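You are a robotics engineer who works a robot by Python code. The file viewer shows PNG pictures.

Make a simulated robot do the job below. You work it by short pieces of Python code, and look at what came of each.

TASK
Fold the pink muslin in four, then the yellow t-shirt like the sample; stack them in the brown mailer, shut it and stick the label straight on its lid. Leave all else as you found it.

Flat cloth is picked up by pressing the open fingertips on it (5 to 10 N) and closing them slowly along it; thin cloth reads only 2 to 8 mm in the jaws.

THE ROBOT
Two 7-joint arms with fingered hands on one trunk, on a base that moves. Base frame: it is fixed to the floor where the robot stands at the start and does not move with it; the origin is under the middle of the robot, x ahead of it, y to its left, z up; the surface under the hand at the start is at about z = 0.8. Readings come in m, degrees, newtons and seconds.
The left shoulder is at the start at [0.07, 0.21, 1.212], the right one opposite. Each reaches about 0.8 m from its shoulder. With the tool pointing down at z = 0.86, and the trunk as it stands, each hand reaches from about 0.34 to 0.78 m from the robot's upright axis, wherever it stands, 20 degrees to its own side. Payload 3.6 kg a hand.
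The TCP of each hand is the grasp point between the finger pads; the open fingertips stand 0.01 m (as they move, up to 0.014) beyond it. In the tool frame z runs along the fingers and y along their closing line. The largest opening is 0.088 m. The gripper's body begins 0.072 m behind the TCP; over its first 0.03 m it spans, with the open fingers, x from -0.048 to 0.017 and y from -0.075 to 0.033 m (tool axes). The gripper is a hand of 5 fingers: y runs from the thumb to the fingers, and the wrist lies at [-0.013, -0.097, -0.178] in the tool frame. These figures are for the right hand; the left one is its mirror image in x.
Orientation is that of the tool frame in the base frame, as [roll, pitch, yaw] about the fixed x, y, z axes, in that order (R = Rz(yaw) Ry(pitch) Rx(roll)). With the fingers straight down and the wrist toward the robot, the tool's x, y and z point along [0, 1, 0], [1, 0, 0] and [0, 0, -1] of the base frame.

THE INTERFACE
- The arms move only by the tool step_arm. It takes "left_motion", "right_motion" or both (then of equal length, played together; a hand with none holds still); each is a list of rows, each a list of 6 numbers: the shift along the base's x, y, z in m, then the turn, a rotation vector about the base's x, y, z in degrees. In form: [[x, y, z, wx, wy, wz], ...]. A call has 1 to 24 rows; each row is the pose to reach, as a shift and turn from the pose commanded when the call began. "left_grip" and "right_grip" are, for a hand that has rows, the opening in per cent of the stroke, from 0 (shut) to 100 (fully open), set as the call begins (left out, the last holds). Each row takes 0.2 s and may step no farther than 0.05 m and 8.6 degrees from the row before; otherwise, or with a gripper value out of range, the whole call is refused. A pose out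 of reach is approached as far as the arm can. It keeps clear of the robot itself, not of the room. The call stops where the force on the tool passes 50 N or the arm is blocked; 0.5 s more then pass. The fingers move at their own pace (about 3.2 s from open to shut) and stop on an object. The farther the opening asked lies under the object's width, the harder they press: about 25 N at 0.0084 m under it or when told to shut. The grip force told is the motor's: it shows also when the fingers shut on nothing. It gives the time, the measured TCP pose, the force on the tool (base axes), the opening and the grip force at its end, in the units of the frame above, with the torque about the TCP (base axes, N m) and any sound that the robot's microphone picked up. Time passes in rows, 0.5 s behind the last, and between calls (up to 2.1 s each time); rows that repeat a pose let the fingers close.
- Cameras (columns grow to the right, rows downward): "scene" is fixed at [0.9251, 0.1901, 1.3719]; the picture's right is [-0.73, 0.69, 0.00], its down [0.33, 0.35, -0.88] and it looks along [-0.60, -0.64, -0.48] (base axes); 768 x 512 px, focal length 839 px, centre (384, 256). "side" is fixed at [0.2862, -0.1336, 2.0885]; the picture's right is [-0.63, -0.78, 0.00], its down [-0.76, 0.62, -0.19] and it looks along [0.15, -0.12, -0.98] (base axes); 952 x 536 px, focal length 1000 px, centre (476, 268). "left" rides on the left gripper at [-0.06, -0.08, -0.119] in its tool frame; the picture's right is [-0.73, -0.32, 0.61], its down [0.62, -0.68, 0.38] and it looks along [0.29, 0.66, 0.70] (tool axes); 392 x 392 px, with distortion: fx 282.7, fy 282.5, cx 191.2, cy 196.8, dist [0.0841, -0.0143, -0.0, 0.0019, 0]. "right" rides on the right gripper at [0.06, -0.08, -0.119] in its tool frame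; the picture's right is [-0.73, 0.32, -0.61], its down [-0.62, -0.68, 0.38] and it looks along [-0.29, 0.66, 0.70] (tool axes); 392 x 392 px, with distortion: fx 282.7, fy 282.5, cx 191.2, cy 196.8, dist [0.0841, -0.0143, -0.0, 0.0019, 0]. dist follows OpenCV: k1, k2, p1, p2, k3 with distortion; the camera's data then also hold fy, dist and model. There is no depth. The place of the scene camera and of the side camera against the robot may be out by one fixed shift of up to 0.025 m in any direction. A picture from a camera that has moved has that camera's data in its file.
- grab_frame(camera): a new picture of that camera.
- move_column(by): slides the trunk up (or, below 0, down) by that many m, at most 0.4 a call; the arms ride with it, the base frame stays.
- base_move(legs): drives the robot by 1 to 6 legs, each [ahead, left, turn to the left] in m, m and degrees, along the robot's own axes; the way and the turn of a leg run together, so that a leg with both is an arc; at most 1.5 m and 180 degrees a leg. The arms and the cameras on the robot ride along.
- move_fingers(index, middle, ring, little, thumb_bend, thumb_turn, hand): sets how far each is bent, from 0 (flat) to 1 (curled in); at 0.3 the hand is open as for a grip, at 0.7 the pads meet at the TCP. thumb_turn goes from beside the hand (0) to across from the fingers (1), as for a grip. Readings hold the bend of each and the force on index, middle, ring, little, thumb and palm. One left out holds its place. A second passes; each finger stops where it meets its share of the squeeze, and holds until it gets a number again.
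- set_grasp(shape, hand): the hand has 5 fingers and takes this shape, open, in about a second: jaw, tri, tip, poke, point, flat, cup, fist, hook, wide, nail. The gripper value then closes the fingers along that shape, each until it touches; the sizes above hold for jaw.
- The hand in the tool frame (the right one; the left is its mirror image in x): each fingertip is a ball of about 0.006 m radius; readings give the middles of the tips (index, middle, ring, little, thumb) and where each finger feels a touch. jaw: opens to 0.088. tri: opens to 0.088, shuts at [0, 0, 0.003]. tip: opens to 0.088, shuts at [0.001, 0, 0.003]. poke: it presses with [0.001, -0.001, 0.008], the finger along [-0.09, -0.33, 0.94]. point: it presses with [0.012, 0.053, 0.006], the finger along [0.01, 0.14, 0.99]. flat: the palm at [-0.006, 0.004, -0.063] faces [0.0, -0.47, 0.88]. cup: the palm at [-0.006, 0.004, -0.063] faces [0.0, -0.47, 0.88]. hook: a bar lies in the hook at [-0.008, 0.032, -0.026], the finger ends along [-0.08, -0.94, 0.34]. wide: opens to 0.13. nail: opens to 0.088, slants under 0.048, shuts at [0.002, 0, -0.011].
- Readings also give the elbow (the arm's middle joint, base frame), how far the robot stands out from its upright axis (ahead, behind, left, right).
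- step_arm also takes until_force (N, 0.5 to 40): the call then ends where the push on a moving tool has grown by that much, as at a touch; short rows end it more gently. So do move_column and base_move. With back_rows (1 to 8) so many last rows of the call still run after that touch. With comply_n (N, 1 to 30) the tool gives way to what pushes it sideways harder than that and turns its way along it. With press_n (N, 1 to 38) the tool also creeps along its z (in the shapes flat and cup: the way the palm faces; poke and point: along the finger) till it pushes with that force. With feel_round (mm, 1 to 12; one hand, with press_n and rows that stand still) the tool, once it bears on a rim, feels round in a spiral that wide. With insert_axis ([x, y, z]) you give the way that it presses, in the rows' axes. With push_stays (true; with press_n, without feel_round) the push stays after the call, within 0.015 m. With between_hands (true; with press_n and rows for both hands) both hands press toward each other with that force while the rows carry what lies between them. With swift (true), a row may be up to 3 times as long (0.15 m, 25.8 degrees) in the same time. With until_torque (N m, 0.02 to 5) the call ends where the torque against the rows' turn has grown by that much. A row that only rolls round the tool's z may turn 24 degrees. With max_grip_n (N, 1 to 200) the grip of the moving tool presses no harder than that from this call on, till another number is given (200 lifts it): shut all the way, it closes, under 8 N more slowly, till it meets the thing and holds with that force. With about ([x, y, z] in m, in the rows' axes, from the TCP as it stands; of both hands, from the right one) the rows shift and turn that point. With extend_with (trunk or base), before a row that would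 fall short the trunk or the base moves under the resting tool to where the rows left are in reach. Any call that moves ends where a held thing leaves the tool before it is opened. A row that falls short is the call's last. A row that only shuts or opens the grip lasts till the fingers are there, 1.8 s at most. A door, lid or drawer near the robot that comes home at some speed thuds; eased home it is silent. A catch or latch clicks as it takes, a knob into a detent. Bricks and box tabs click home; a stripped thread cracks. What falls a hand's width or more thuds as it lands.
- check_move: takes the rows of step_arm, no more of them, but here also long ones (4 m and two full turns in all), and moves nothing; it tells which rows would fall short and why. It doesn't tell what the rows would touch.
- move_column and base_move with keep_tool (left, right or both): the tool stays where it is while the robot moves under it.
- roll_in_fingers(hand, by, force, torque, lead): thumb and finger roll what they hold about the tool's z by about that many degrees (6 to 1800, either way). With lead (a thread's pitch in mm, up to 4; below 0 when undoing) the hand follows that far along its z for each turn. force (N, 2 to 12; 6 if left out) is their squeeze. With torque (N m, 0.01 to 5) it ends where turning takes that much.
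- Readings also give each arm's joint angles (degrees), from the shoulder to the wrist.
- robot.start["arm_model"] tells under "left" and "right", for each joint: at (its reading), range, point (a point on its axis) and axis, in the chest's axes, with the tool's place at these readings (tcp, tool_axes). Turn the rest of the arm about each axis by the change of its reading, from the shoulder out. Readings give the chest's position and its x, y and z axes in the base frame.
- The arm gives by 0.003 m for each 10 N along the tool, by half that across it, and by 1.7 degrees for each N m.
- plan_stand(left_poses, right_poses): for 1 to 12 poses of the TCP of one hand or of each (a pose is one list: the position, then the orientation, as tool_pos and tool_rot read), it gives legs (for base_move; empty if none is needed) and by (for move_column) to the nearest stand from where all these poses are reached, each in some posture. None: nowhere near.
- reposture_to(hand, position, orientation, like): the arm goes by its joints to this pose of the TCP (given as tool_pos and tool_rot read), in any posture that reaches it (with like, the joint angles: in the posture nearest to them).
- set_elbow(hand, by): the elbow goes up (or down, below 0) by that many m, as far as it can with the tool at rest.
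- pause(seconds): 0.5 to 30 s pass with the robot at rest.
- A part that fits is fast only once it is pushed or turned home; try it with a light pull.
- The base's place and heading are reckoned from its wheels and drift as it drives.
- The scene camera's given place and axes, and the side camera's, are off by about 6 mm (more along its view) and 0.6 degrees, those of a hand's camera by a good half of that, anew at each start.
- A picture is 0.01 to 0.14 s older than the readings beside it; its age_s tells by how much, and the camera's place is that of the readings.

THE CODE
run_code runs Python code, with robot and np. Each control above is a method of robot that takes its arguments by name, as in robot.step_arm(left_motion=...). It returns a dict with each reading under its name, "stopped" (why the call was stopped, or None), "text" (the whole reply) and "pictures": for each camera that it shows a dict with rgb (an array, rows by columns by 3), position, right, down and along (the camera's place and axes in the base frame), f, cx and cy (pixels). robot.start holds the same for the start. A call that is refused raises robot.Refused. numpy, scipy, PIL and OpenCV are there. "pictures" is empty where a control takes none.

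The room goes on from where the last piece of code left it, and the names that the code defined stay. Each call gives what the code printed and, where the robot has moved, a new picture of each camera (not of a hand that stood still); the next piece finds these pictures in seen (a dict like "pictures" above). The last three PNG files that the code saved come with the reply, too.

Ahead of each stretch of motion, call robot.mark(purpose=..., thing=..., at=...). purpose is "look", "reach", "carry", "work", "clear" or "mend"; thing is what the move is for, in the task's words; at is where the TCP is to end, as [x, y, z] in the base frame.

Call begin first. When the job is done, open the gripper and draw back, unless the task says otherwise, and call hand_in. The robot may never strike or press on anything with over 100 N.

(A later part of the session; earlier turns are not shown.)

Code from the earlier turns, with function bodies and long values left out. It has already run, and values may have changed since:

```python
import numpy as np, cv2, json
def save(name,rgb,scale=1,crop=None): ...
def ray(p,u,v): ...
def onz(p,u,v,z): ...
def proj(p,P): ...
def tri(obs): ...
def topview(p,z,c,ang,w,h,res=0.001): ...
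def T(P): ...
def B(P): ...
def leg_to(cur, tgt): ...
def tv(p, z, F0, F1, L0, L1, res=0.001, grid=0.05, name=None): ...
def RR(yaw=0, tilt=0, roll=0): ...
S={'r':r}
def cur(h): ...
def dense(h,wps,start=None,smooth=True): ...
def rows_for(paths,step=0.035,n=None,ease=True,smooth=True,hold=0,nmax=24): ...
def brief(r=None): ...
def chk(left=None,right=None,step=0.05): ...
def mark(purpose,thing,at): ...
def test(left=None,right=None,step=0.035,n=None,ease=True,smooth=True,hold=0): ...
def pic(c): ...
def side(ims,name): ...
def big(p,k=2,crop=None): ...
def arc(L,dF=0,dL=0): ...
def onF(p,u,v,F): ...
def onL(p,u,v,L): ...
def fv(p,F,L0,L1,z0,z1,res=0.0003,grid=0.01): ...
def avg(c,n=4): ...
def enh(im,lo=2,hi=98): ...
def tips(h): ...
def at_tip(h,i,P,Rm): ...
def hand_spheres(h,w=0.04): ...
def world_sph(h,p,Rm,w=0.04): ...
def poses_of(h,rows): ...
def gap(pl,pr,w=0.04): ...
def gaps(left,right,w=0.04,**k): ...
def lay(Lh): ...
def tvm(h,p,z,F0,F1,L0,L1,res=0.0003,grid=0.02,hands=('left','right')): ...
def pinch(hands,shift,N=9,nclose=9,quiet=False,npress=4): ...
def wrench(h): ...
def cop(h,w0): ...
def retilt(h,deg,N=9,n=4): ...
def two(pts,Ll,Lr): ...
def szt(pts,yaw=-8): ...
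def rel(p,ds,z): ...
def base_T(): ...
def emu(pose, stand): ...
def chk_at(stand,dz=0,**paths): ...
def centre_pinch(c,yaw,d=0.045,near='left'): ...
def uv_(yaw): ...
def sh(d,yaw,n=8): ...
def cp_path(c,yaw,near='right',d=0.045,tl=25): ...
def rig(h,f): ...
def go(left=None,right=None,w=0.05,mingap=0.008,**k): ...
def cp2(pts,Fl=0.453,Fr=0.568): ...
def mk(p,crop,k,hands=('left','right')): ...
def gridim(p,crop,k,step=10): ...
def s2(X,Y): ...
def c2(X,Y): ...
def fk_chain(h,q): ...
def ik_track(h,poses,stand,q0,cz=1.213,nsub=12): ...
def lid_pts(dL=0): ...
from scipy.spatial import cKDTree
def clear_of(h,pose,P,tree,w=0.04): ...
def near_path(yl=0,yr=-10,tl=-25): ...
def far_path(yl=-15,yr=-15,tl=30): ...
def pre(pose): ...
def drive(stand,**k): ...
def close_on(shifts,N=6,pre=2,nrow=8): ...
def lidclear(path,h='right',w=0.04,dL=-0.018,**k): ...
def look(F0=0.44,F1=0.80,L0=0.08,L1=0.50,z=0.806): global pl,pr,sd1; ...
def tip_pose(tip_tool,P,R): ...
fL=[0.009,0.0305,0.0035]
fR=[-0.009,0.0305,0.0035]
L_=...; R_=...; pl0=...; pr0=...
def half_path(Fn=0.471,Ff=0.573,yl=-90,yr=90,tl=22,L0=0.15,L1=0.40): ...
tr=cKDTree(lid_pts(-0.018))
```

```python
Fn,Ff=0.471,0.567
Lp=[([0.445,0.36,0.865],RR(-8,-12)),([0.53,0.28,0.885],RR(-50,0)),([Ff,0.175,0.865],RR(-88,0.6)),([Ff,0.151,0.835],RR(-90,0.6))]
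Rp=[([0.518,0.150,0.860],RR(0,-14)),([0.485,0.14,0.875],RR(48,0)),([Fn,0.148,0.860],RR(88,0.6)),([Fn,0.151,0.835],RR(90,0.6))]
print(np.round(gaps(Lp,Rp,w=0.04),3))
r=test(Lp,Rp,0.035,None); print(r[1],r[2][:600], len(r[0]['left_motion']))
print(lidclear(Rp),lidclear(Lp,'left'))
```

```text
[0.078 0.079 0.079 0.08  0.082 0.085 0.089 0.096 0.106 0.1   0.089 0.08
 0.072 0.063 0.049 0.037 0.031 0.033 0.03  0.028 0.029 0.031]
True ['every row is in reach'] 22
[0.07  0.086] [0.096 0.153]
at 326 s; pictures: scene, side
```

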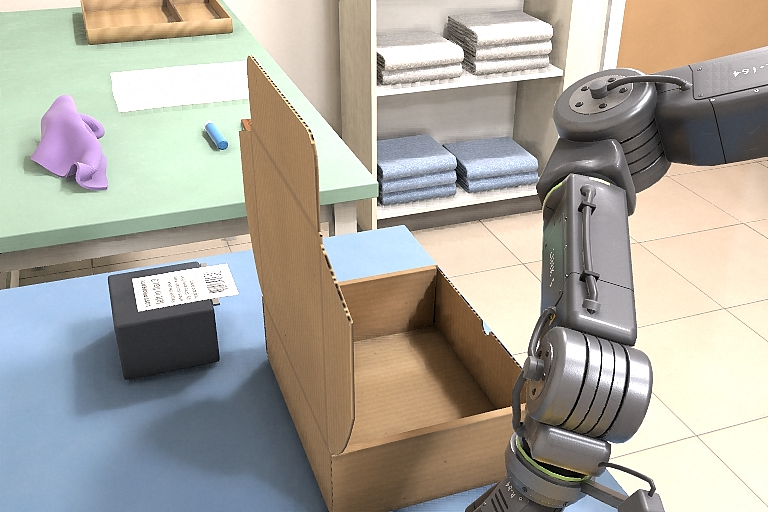

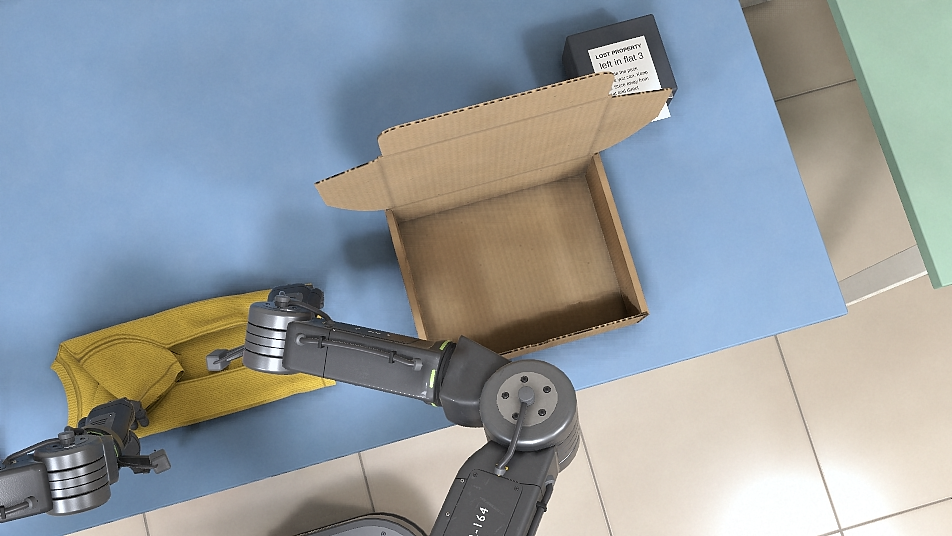

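```python
mark('reach','yellow t-shirt',[Fn,0.151,0.835])
go(Lp,Rp,w=0.04,left_grip=47,right_grip=47)
look(0.40,0.66,0.06,0.32,0.806)
print(tips('left'),tips('right'))
```

```text
t 331.1 stopped None base [0.0398 0.3187] -0.4313685140804644 chest z 1.2129
left [0.5669 0.1505 0.8343] yaw -89.8 tilt 0.7 roll 0.2 F [-0.3 -0.6  1.3] w 0.0416 g 0.0 ff [0.0, 0.0, 0.0, 0.1, 0.0, 0.1] q [68.5, -6.9, -94.3, 44.8, 105.0, -45.3, -50.8]
right [0.4709 0.1506 0.8353] yaw 90.0 tilt 1.2 roll 0.3 F [-1.4 -0.9  0.8] w 0.041 g 0.1 ff [0.0, 0.1, 0.0, 0.1, 0.0, 0.0] q [68.5, 56.2, -99.1, 101.4, 108.4, -41.8, -62.6]
["left joints allow a turn about the tool's z of: [10.0, -10.0]", "right joints allow a turn about the tool's z of: [20.0, -80.0]", 'stops so far: 3, the hardest at 75 N']
[[0.5618 0.1226 0.8309]
 [0.576  0.1239 0.8318]
 [0.5901 0.1239 0.8346]
 [0.6016 0.1216 0.8447]
 [0.5669 0.1777 0.8319]] [[0.4659 0.1767 0.8325]
 [0.4799 0.1767 0.8328]
 [0.4939 0.1781 0.8358]
 [0.5062 0.1778 0.8457]
 [0.4707 0.1238 0.8326]]
at 331 s; pictures: scene, right, left, side, a.png, b.png, c.png
```

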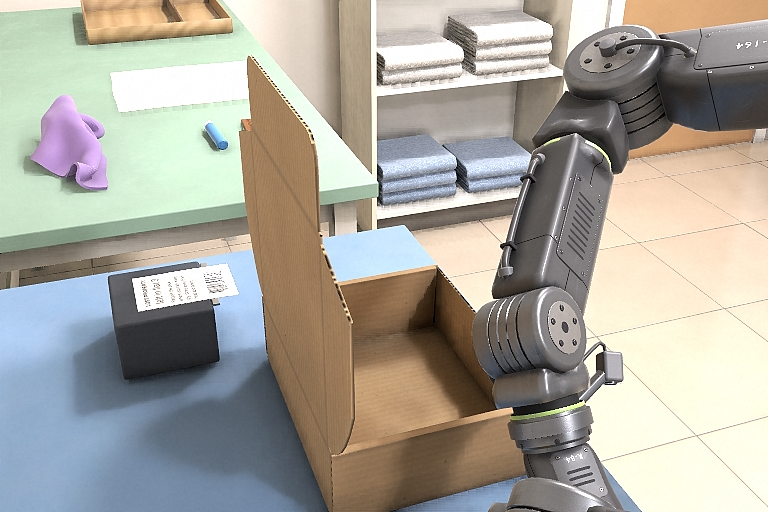

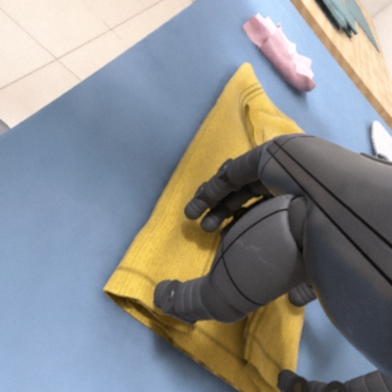

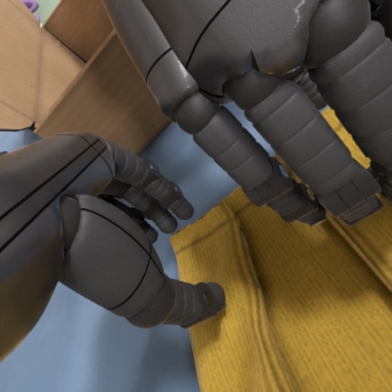

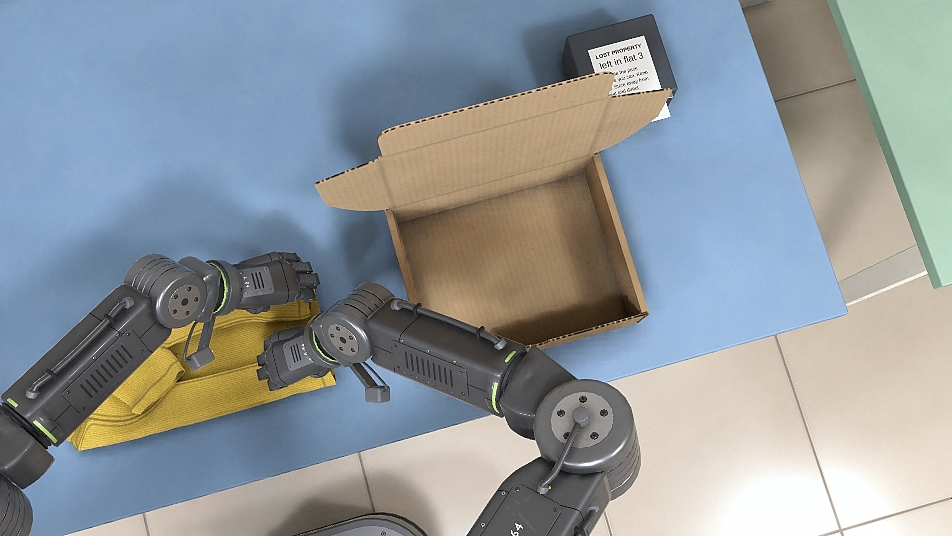

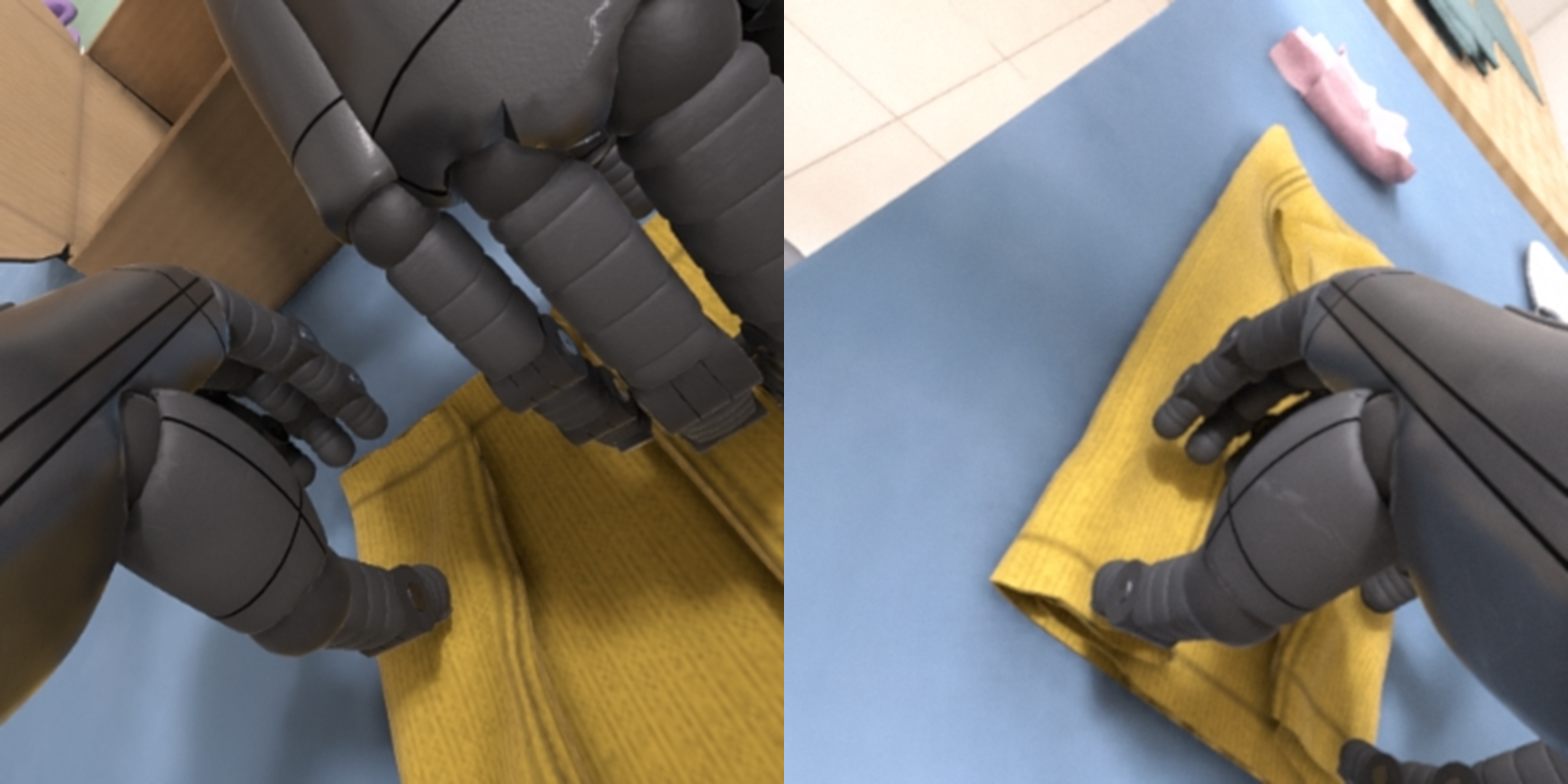

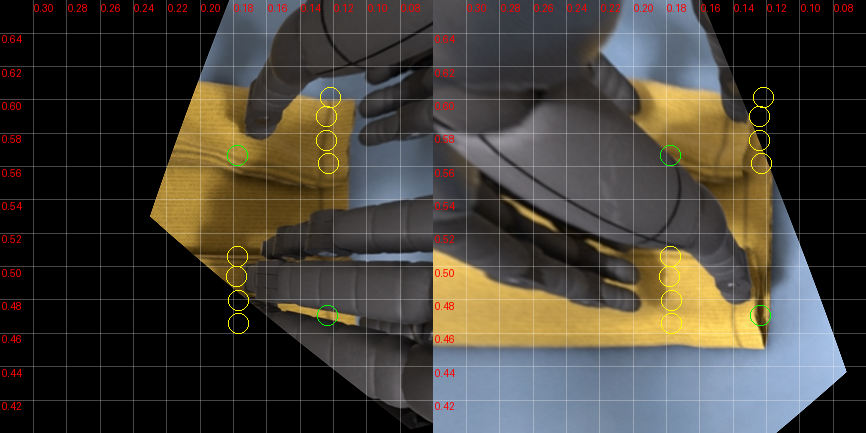

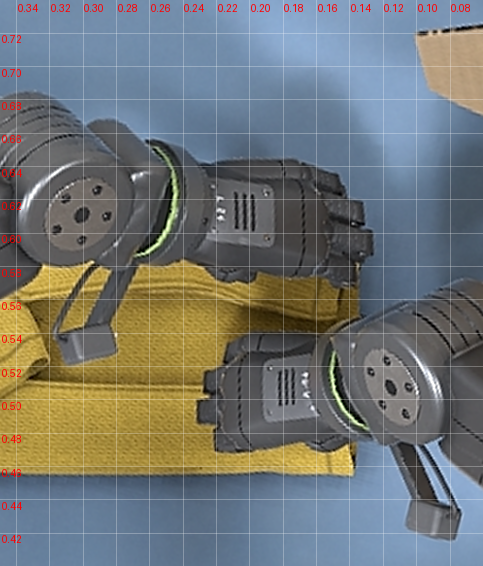

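```python
mark('reach','yellow t-shirt',[Fn,0.176,0.81])
go([([0.569,0.155,0.816],RR(-90,0.5))],[([0.471,0.156,0.816],RR(90,0.2))],w=0.04,step=0.008,ease=False,quiet=True)
close_on({'left':(0,0.0205,0),'right':(0,0.0205,0)},N=7,pre=4,nrow=11)
look(0.40,0.66,0.06,0.32,0.806)
```

```text
pressed [('left', array([ 1.2, -0.9,  5. ]), np.float64(0.8135)), ('right', array([-1.6, -1.3,  5.1]), np.float64(0.8139))] None
t 336.3 stopped None base [0.0398 0.3187] -0.4313685140804644 chest z 1.2129
left [0.5684 0.1745 0.8144] yaw -90.3 tilt 0.7 roll 0.2 F [-0.3 -1.9  5.9] w 0.0 g 24.8 ff [0.1, 0.1, 0.0, 0.0, 0.0, 0.1] q [65.8, -4.1, -92.8, 45.0, 104.4, -45.5, -54.8]
right [0.4715 0.177  0.8147] yaw 90.1 tilt 0.1 roll -0.3 F [ 0.1 -1.7  6.6] w 0.0 g 24.7 ff [0.1, 0.0, 0.0, 0.1, 0.0, 0.1] q [67.0, 51.1, -100.3, 99.6, 103.3, -38.8, -57.8]
["left joints allow a turn about the tool's z of: [10.0, -10.0]", "right joints allow a turn about the tool's z of: [20.0, -80.0]", 'stops so far: 3, the hardest at 75 N']
at 337 s; pictures: scene, right, left, side, a.png, b.png, c.png
```

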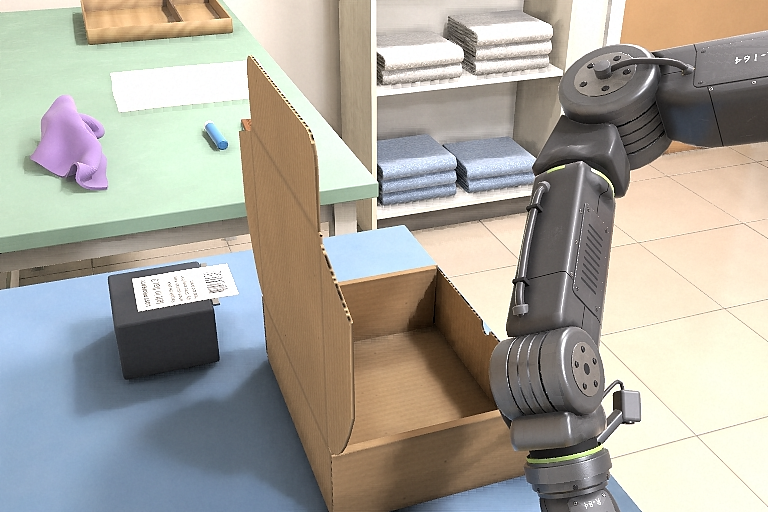

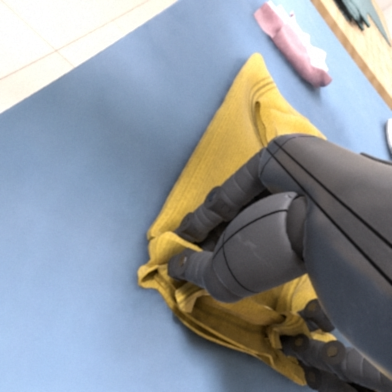

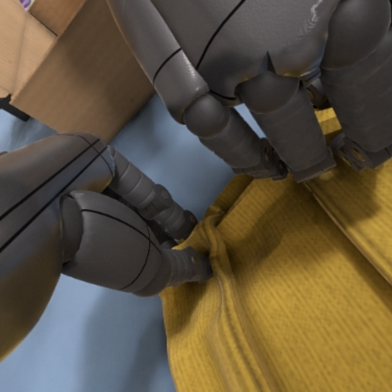

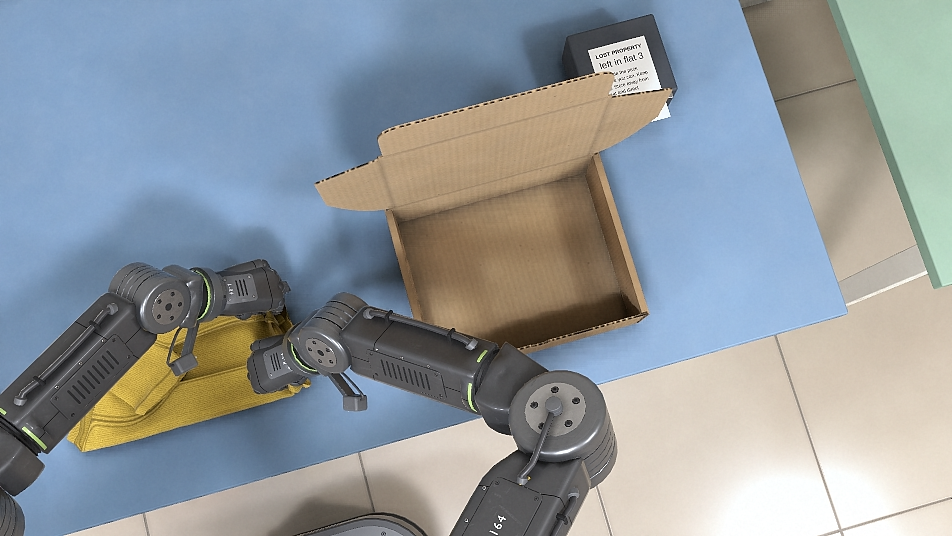

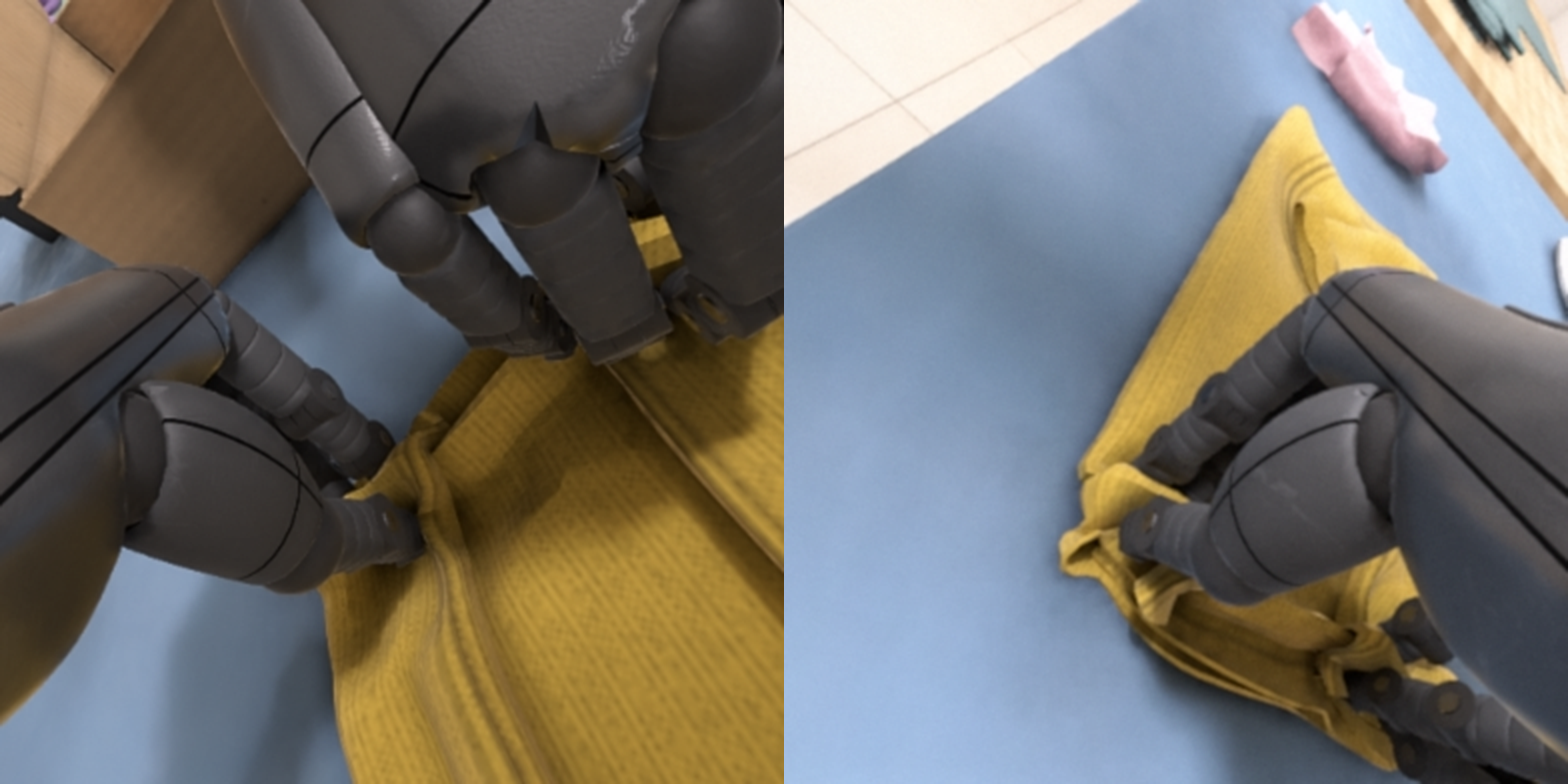

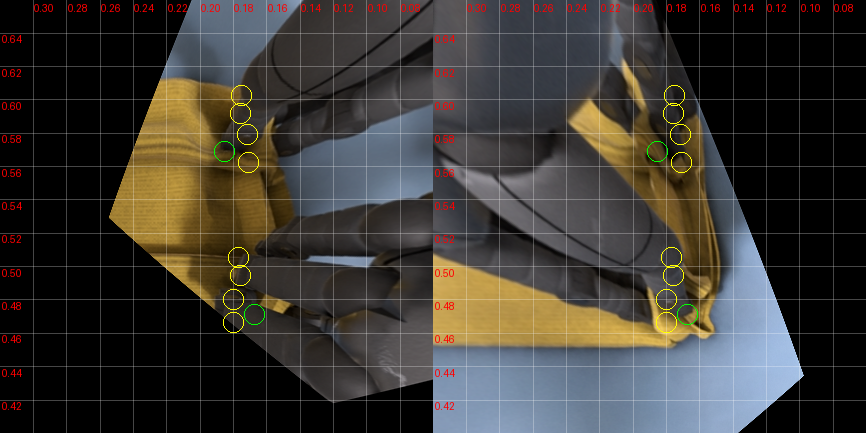

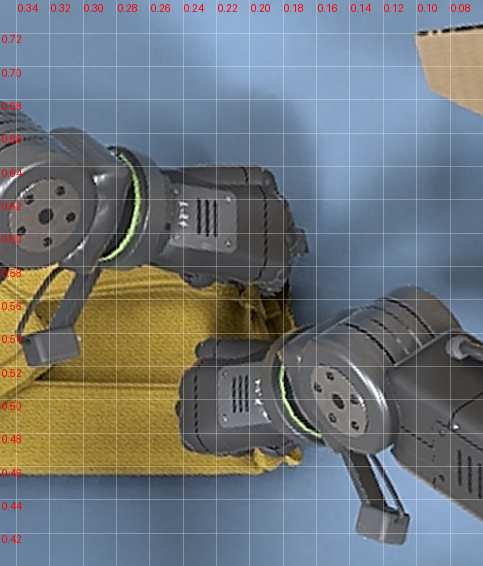

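```python
mark('work','yellow t-shirt',[Fn,0.235,0.895])
pts=[(0.184,0.84,0),(0.203,0.868,0.05),(0.235,0.895,0.15)]
Lp=[([0.569,L,z],RR(-90,22*k)) for L,z,k in pts]; Rp=[([0.471,L+0.001,z],RR(90,-22*k)) for L,z,k in pts]
go(Lp,Rp,w=0.002,step=0.016)
look(0.40,0.66,0.10,0.50,0.806)
```

```text
t 338.8 stopped None base [0.0398 0.3187] -0.4313685140804644 chest z 1.2127
left [0.5687 0.2357 0.8931] yaw -89.7 tilt 2.8 roll -0.3 F [-1.6 -0.8 -0.3] w 0.0 g 25.1 ff [0.0, 0.0, 0.0, 0.1, 0.0, 0.0] q [74.1, 13.6, -92.3, 70.7, 104.2, -47.0, -43.8]
right [0.4705 0.2357 0.8926] yaw 90.1 tilt -3.5 roll 0.2 F [ 0.  -1.1  0.1] w 0.0 g 24.1 ff [0.0, 0.0, 0.0, 0.0, 0.0, 0.0] q [79.1, 45.5, -101.6, 108.9, 94.7, -44.9, -34.0]
["left joints allow a turn about the tool's z of: [40.0, -20.0]", "right joints allow a turn about the tool's z of: [80.0, -80.0]", 'stops so far: 3, the hardest at 75 N']
at 339 s; pictures: scene, right, left, side, a.png, b.png, c.png
```

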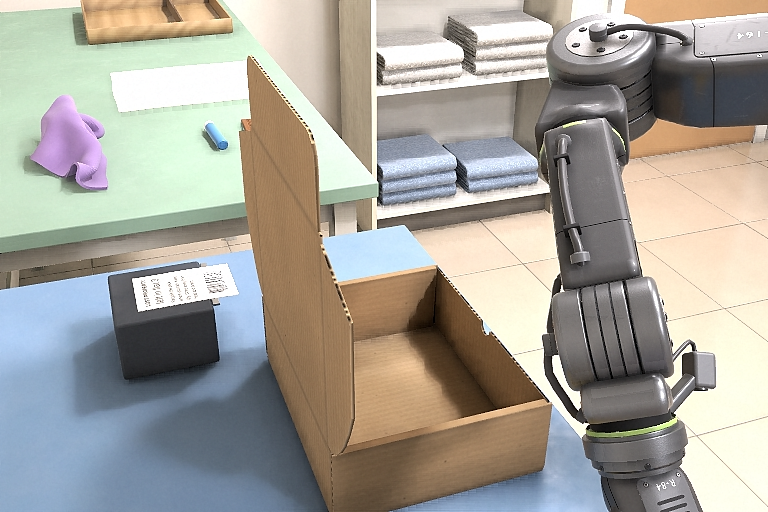

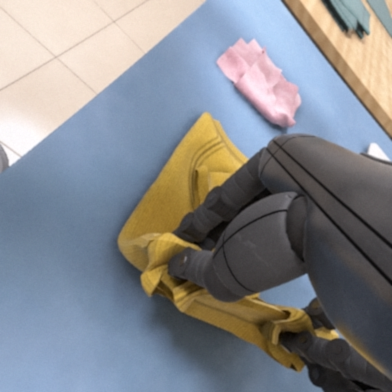

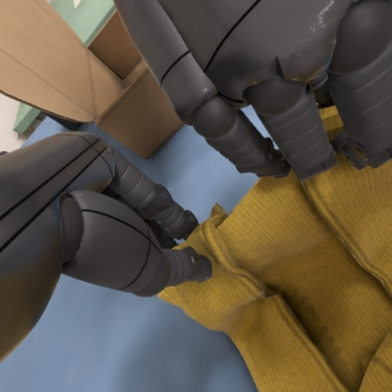

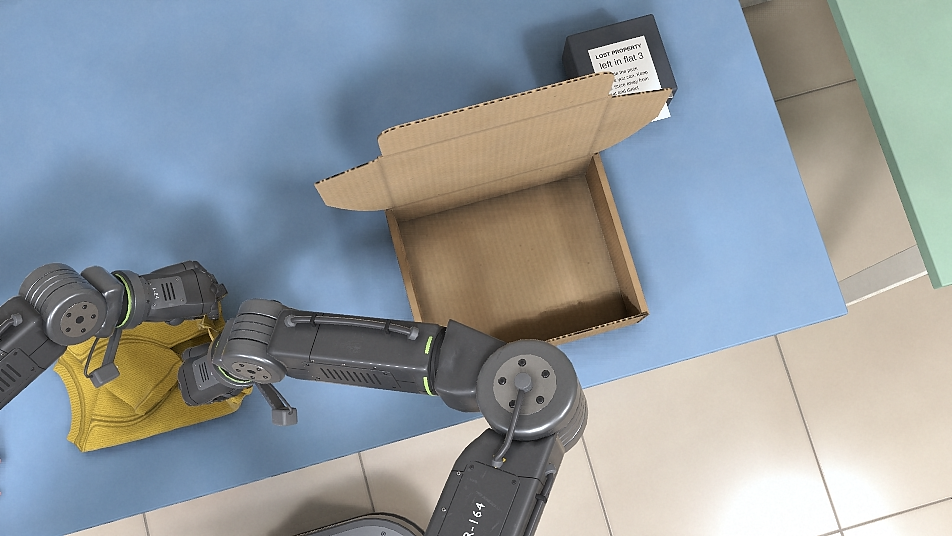

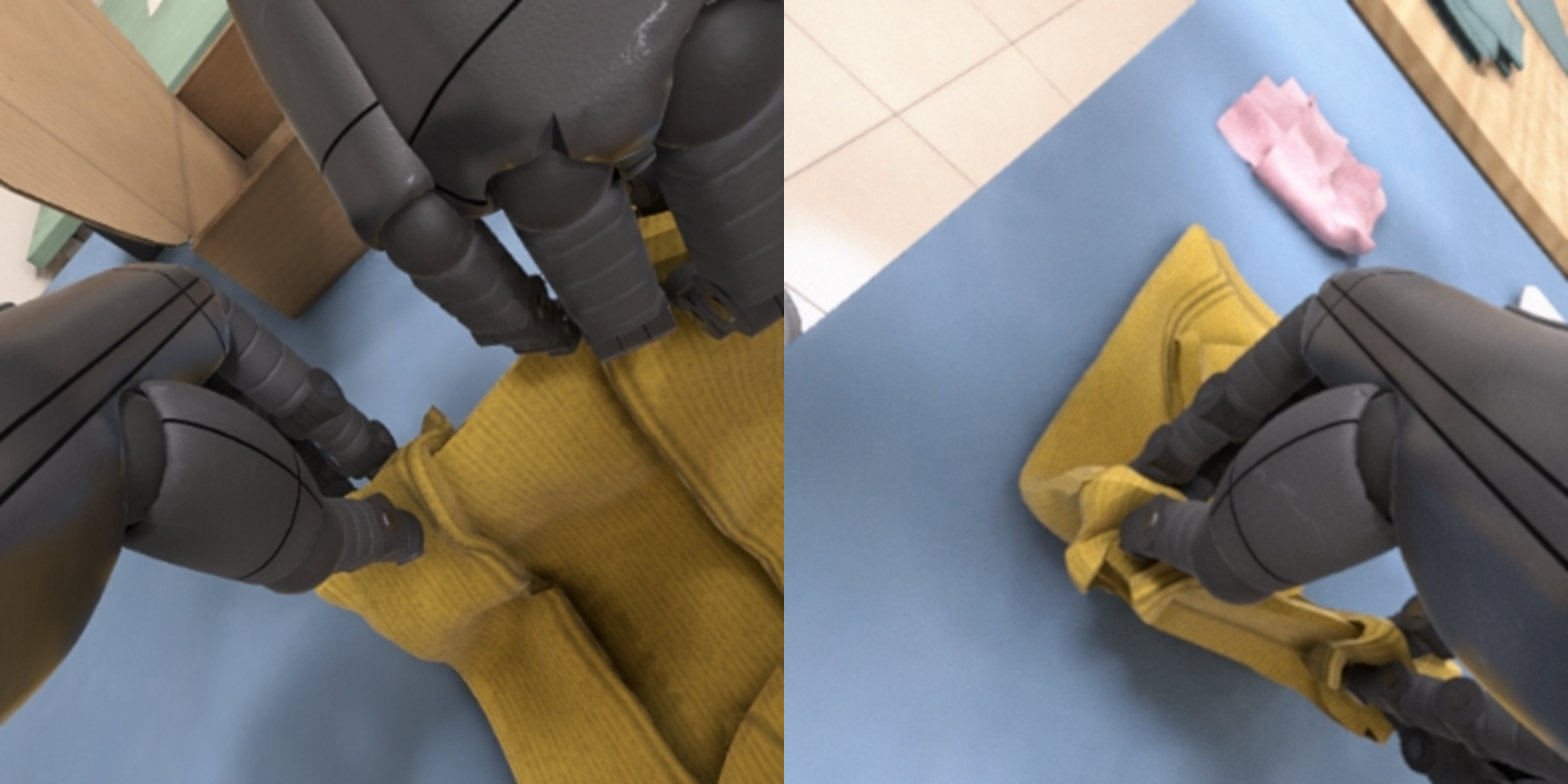

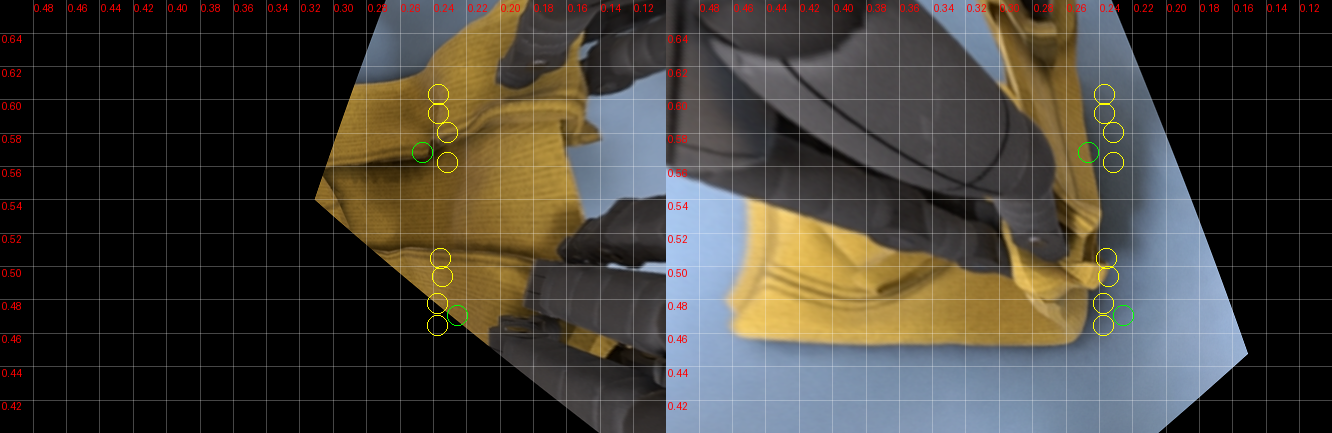

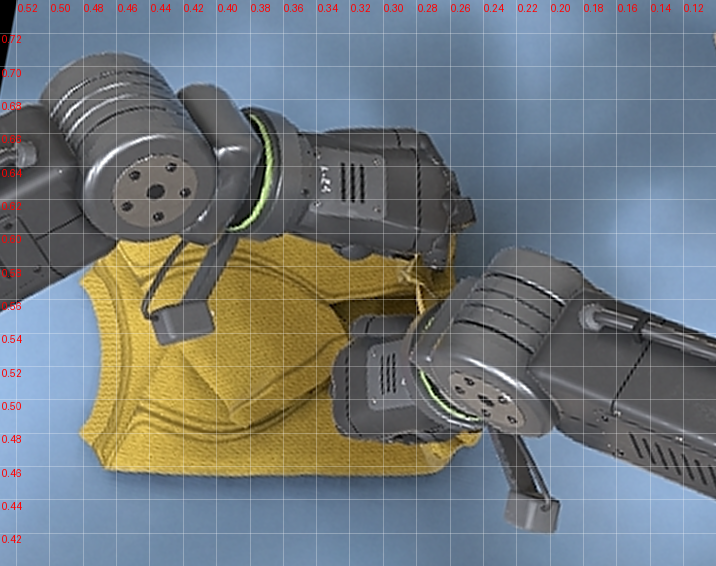

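```python
mark('work','yellow t-shirt',[Fn,0.398,0.845])
pts=[(0.295,0.912,0.45),(0.355,0.892,0.8),(0.398,0.846,1)]
Lp=[([0.571,L,z],RR(-90,22*k)) for L,z,k in pts]; Rp=[([0.471,L,z],RR(90,-22*k)) for L,z,k in pts]
go(Lp,Rp,w=0.002,step=0.018)
look(0.40,0.66,0.22,0.54,0.812)
```

```text
t 341.9 stopped None base [0.0398 0.3187] -0.4313685140804644 chest z 1.2157
left [0.5713 0.3998 0.8455] yaw -89.9 tilt 22.3 roll 0.3 F [-0.7 -0.9  1.7] w 0.0 g 24.3 ff [0.0, 0.0, 0.0, 0.1, 0.0, 0.0] q [52.5, 35.4, -71.3, 69.0, 125.8, -54.8, -87.0]
right [0.4711 0.3994 0.846 ] yaw 90.1 tilt -21.9 roll 0.0 F [ 1.  -1.8  0.7] w 0.0 g 25.0 ff [0.1, 0.1, 0.1, 0.0, 0.0, 0.0] q [78.4, 5.0, -106.5, 83.4, 82.5, -56.6, -9.6]
["left joints allow a turn about the tool's z of: [40.0, -40.0]", "right joints allow a turn about the tool's z of: [90.0, -50.0]", 'stops so far: 3, the hardest at 75 N']
at 342 s; pictures: scene, right, left, side, a.png, b.png, c.png
```

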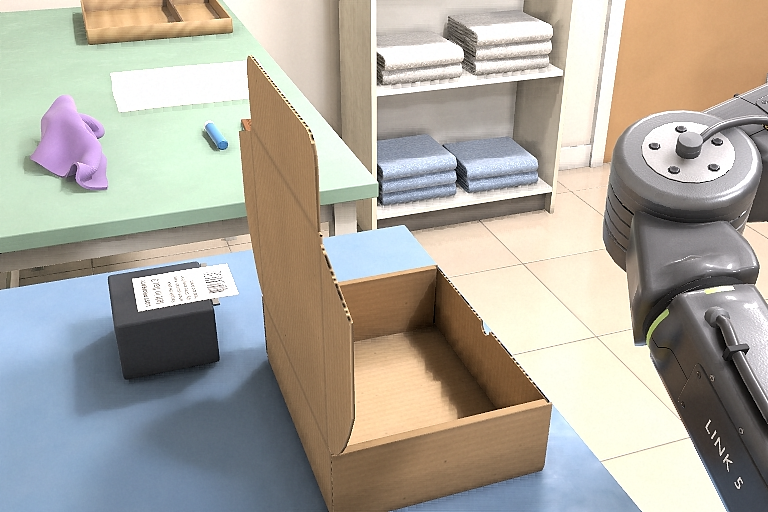

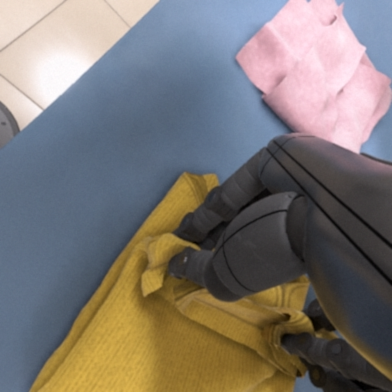

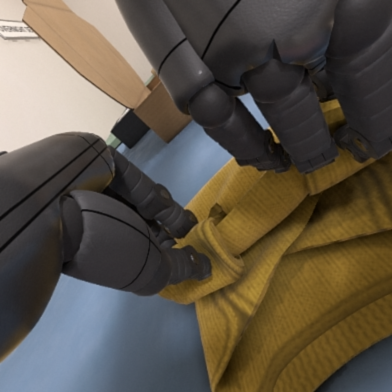

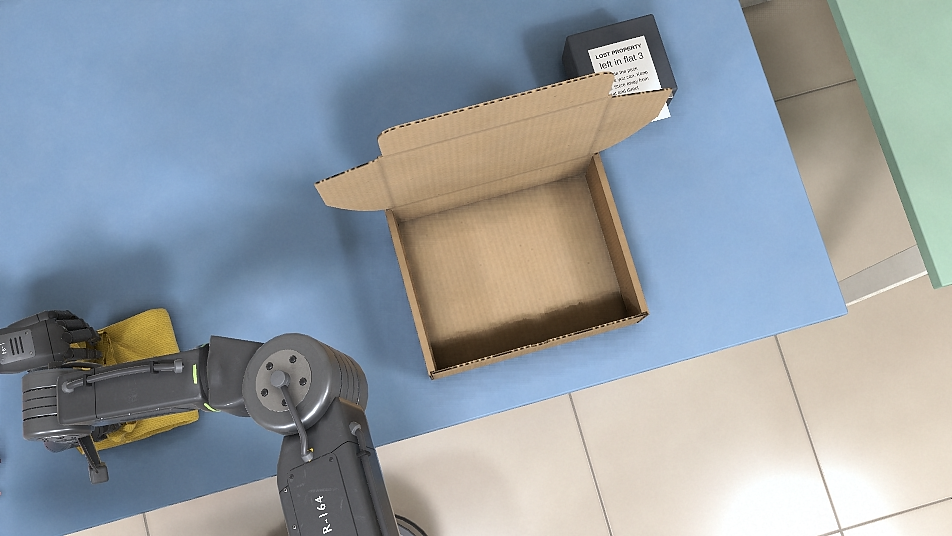

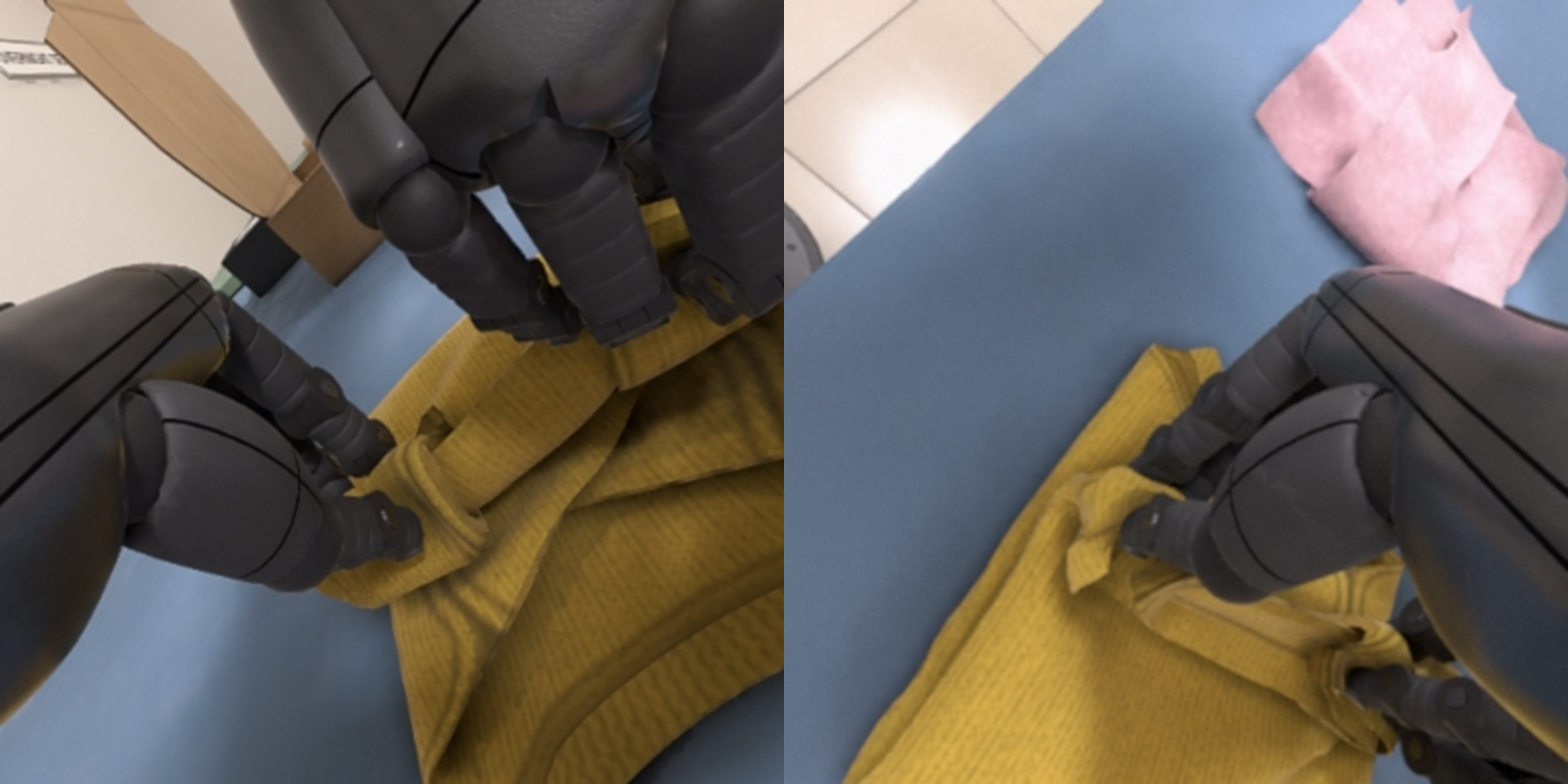

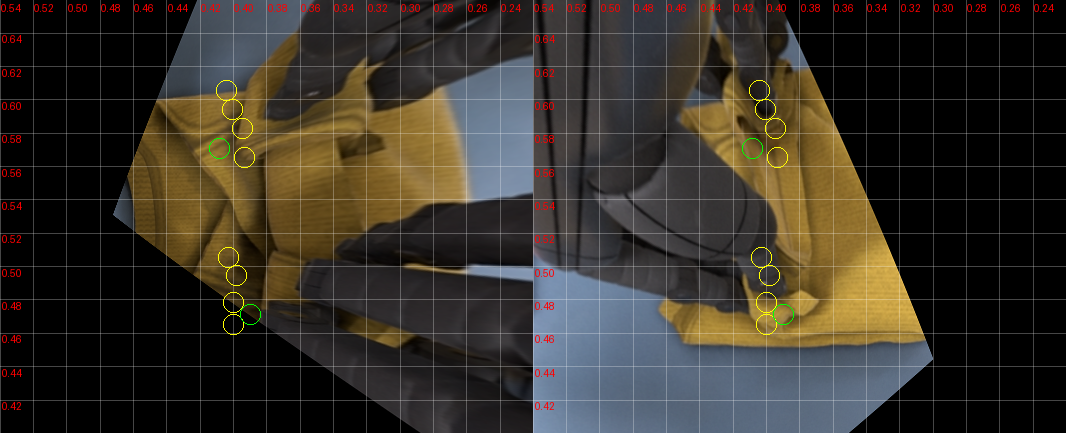

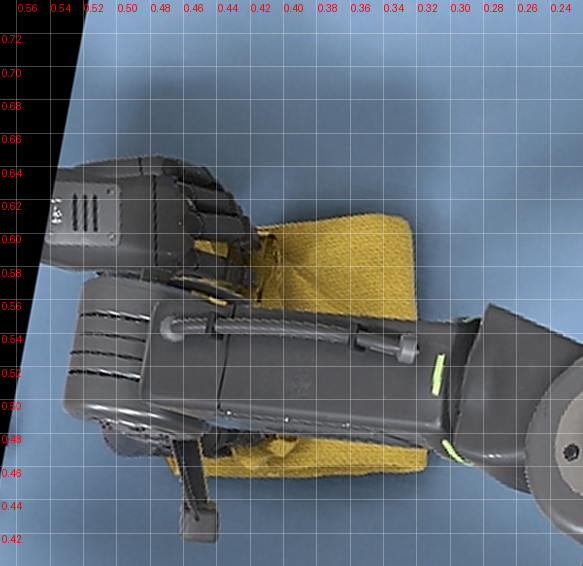

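```python
mark('work','yellow t-shirt',[Fn,0.392,0.834])
go([([0.573,0.392,0.834],RR(-90,22))],[([0.470,0.392,0.834],RR(90,-22))],w=0.002,step=0.008,ease=False,quiet=True)
mark('clear','yellow t-shirt',[Fn,0.375,0.86])
go([([0.573,0.392,0.838],RR(-90,18)),([0.573,0.388,0.848],RR(-90,8)),([0.573,0.372,0.862],RR(-90,-6))],[([0.470,0.392,0.838],RR(90,-18)),([0.470,0.388,0.848],RR(90,-8)),([0.470,0.372,0.862],RR(90,6))],w=0.03,n=11,left_grip=58,right_grip=58)
look(0.40,0.66,0.22,0.54,0.818)
```

```text
t 346.7 stopped None base [0.0398 0.3187] -0.4313685140804644 chest z 1.2143
left [0.5737 0.3698 0.8621] yaw -90.2 tilt -6.0 roll 0.2 F [ 0.2 -0.5  0.2] w 0.0502 g 0.1 ff [0.0, 0.0, 0.0, 0.0, 0.1, 0.0] q [72.1, 28.5, -92.0, 77.3, 100.2, -53.6, -49.7]
right [0.4692 0.3711 0.8617] yaw 89.8 tilt 5.7 roll 0.0 F [-1.2 -0.2  0.4] w 0.0509 g 0.1 ff [0.0, 0.0, 0.0, 0.1, 0.0, 0.0] q [70.9, 26.7, -99.6, 98.0, 87.2, -34.4, -25.3]
["left joints allow a turn about the tool's z of: [40.0, -70.0]", "right joints allow a turn about the tool's z of: [0.0, -80.0]", 'stops so far: 3, the hardest at 75 N']
at 347 s; pictures: scene, right, left, side, a.png, b.png, c.png
```

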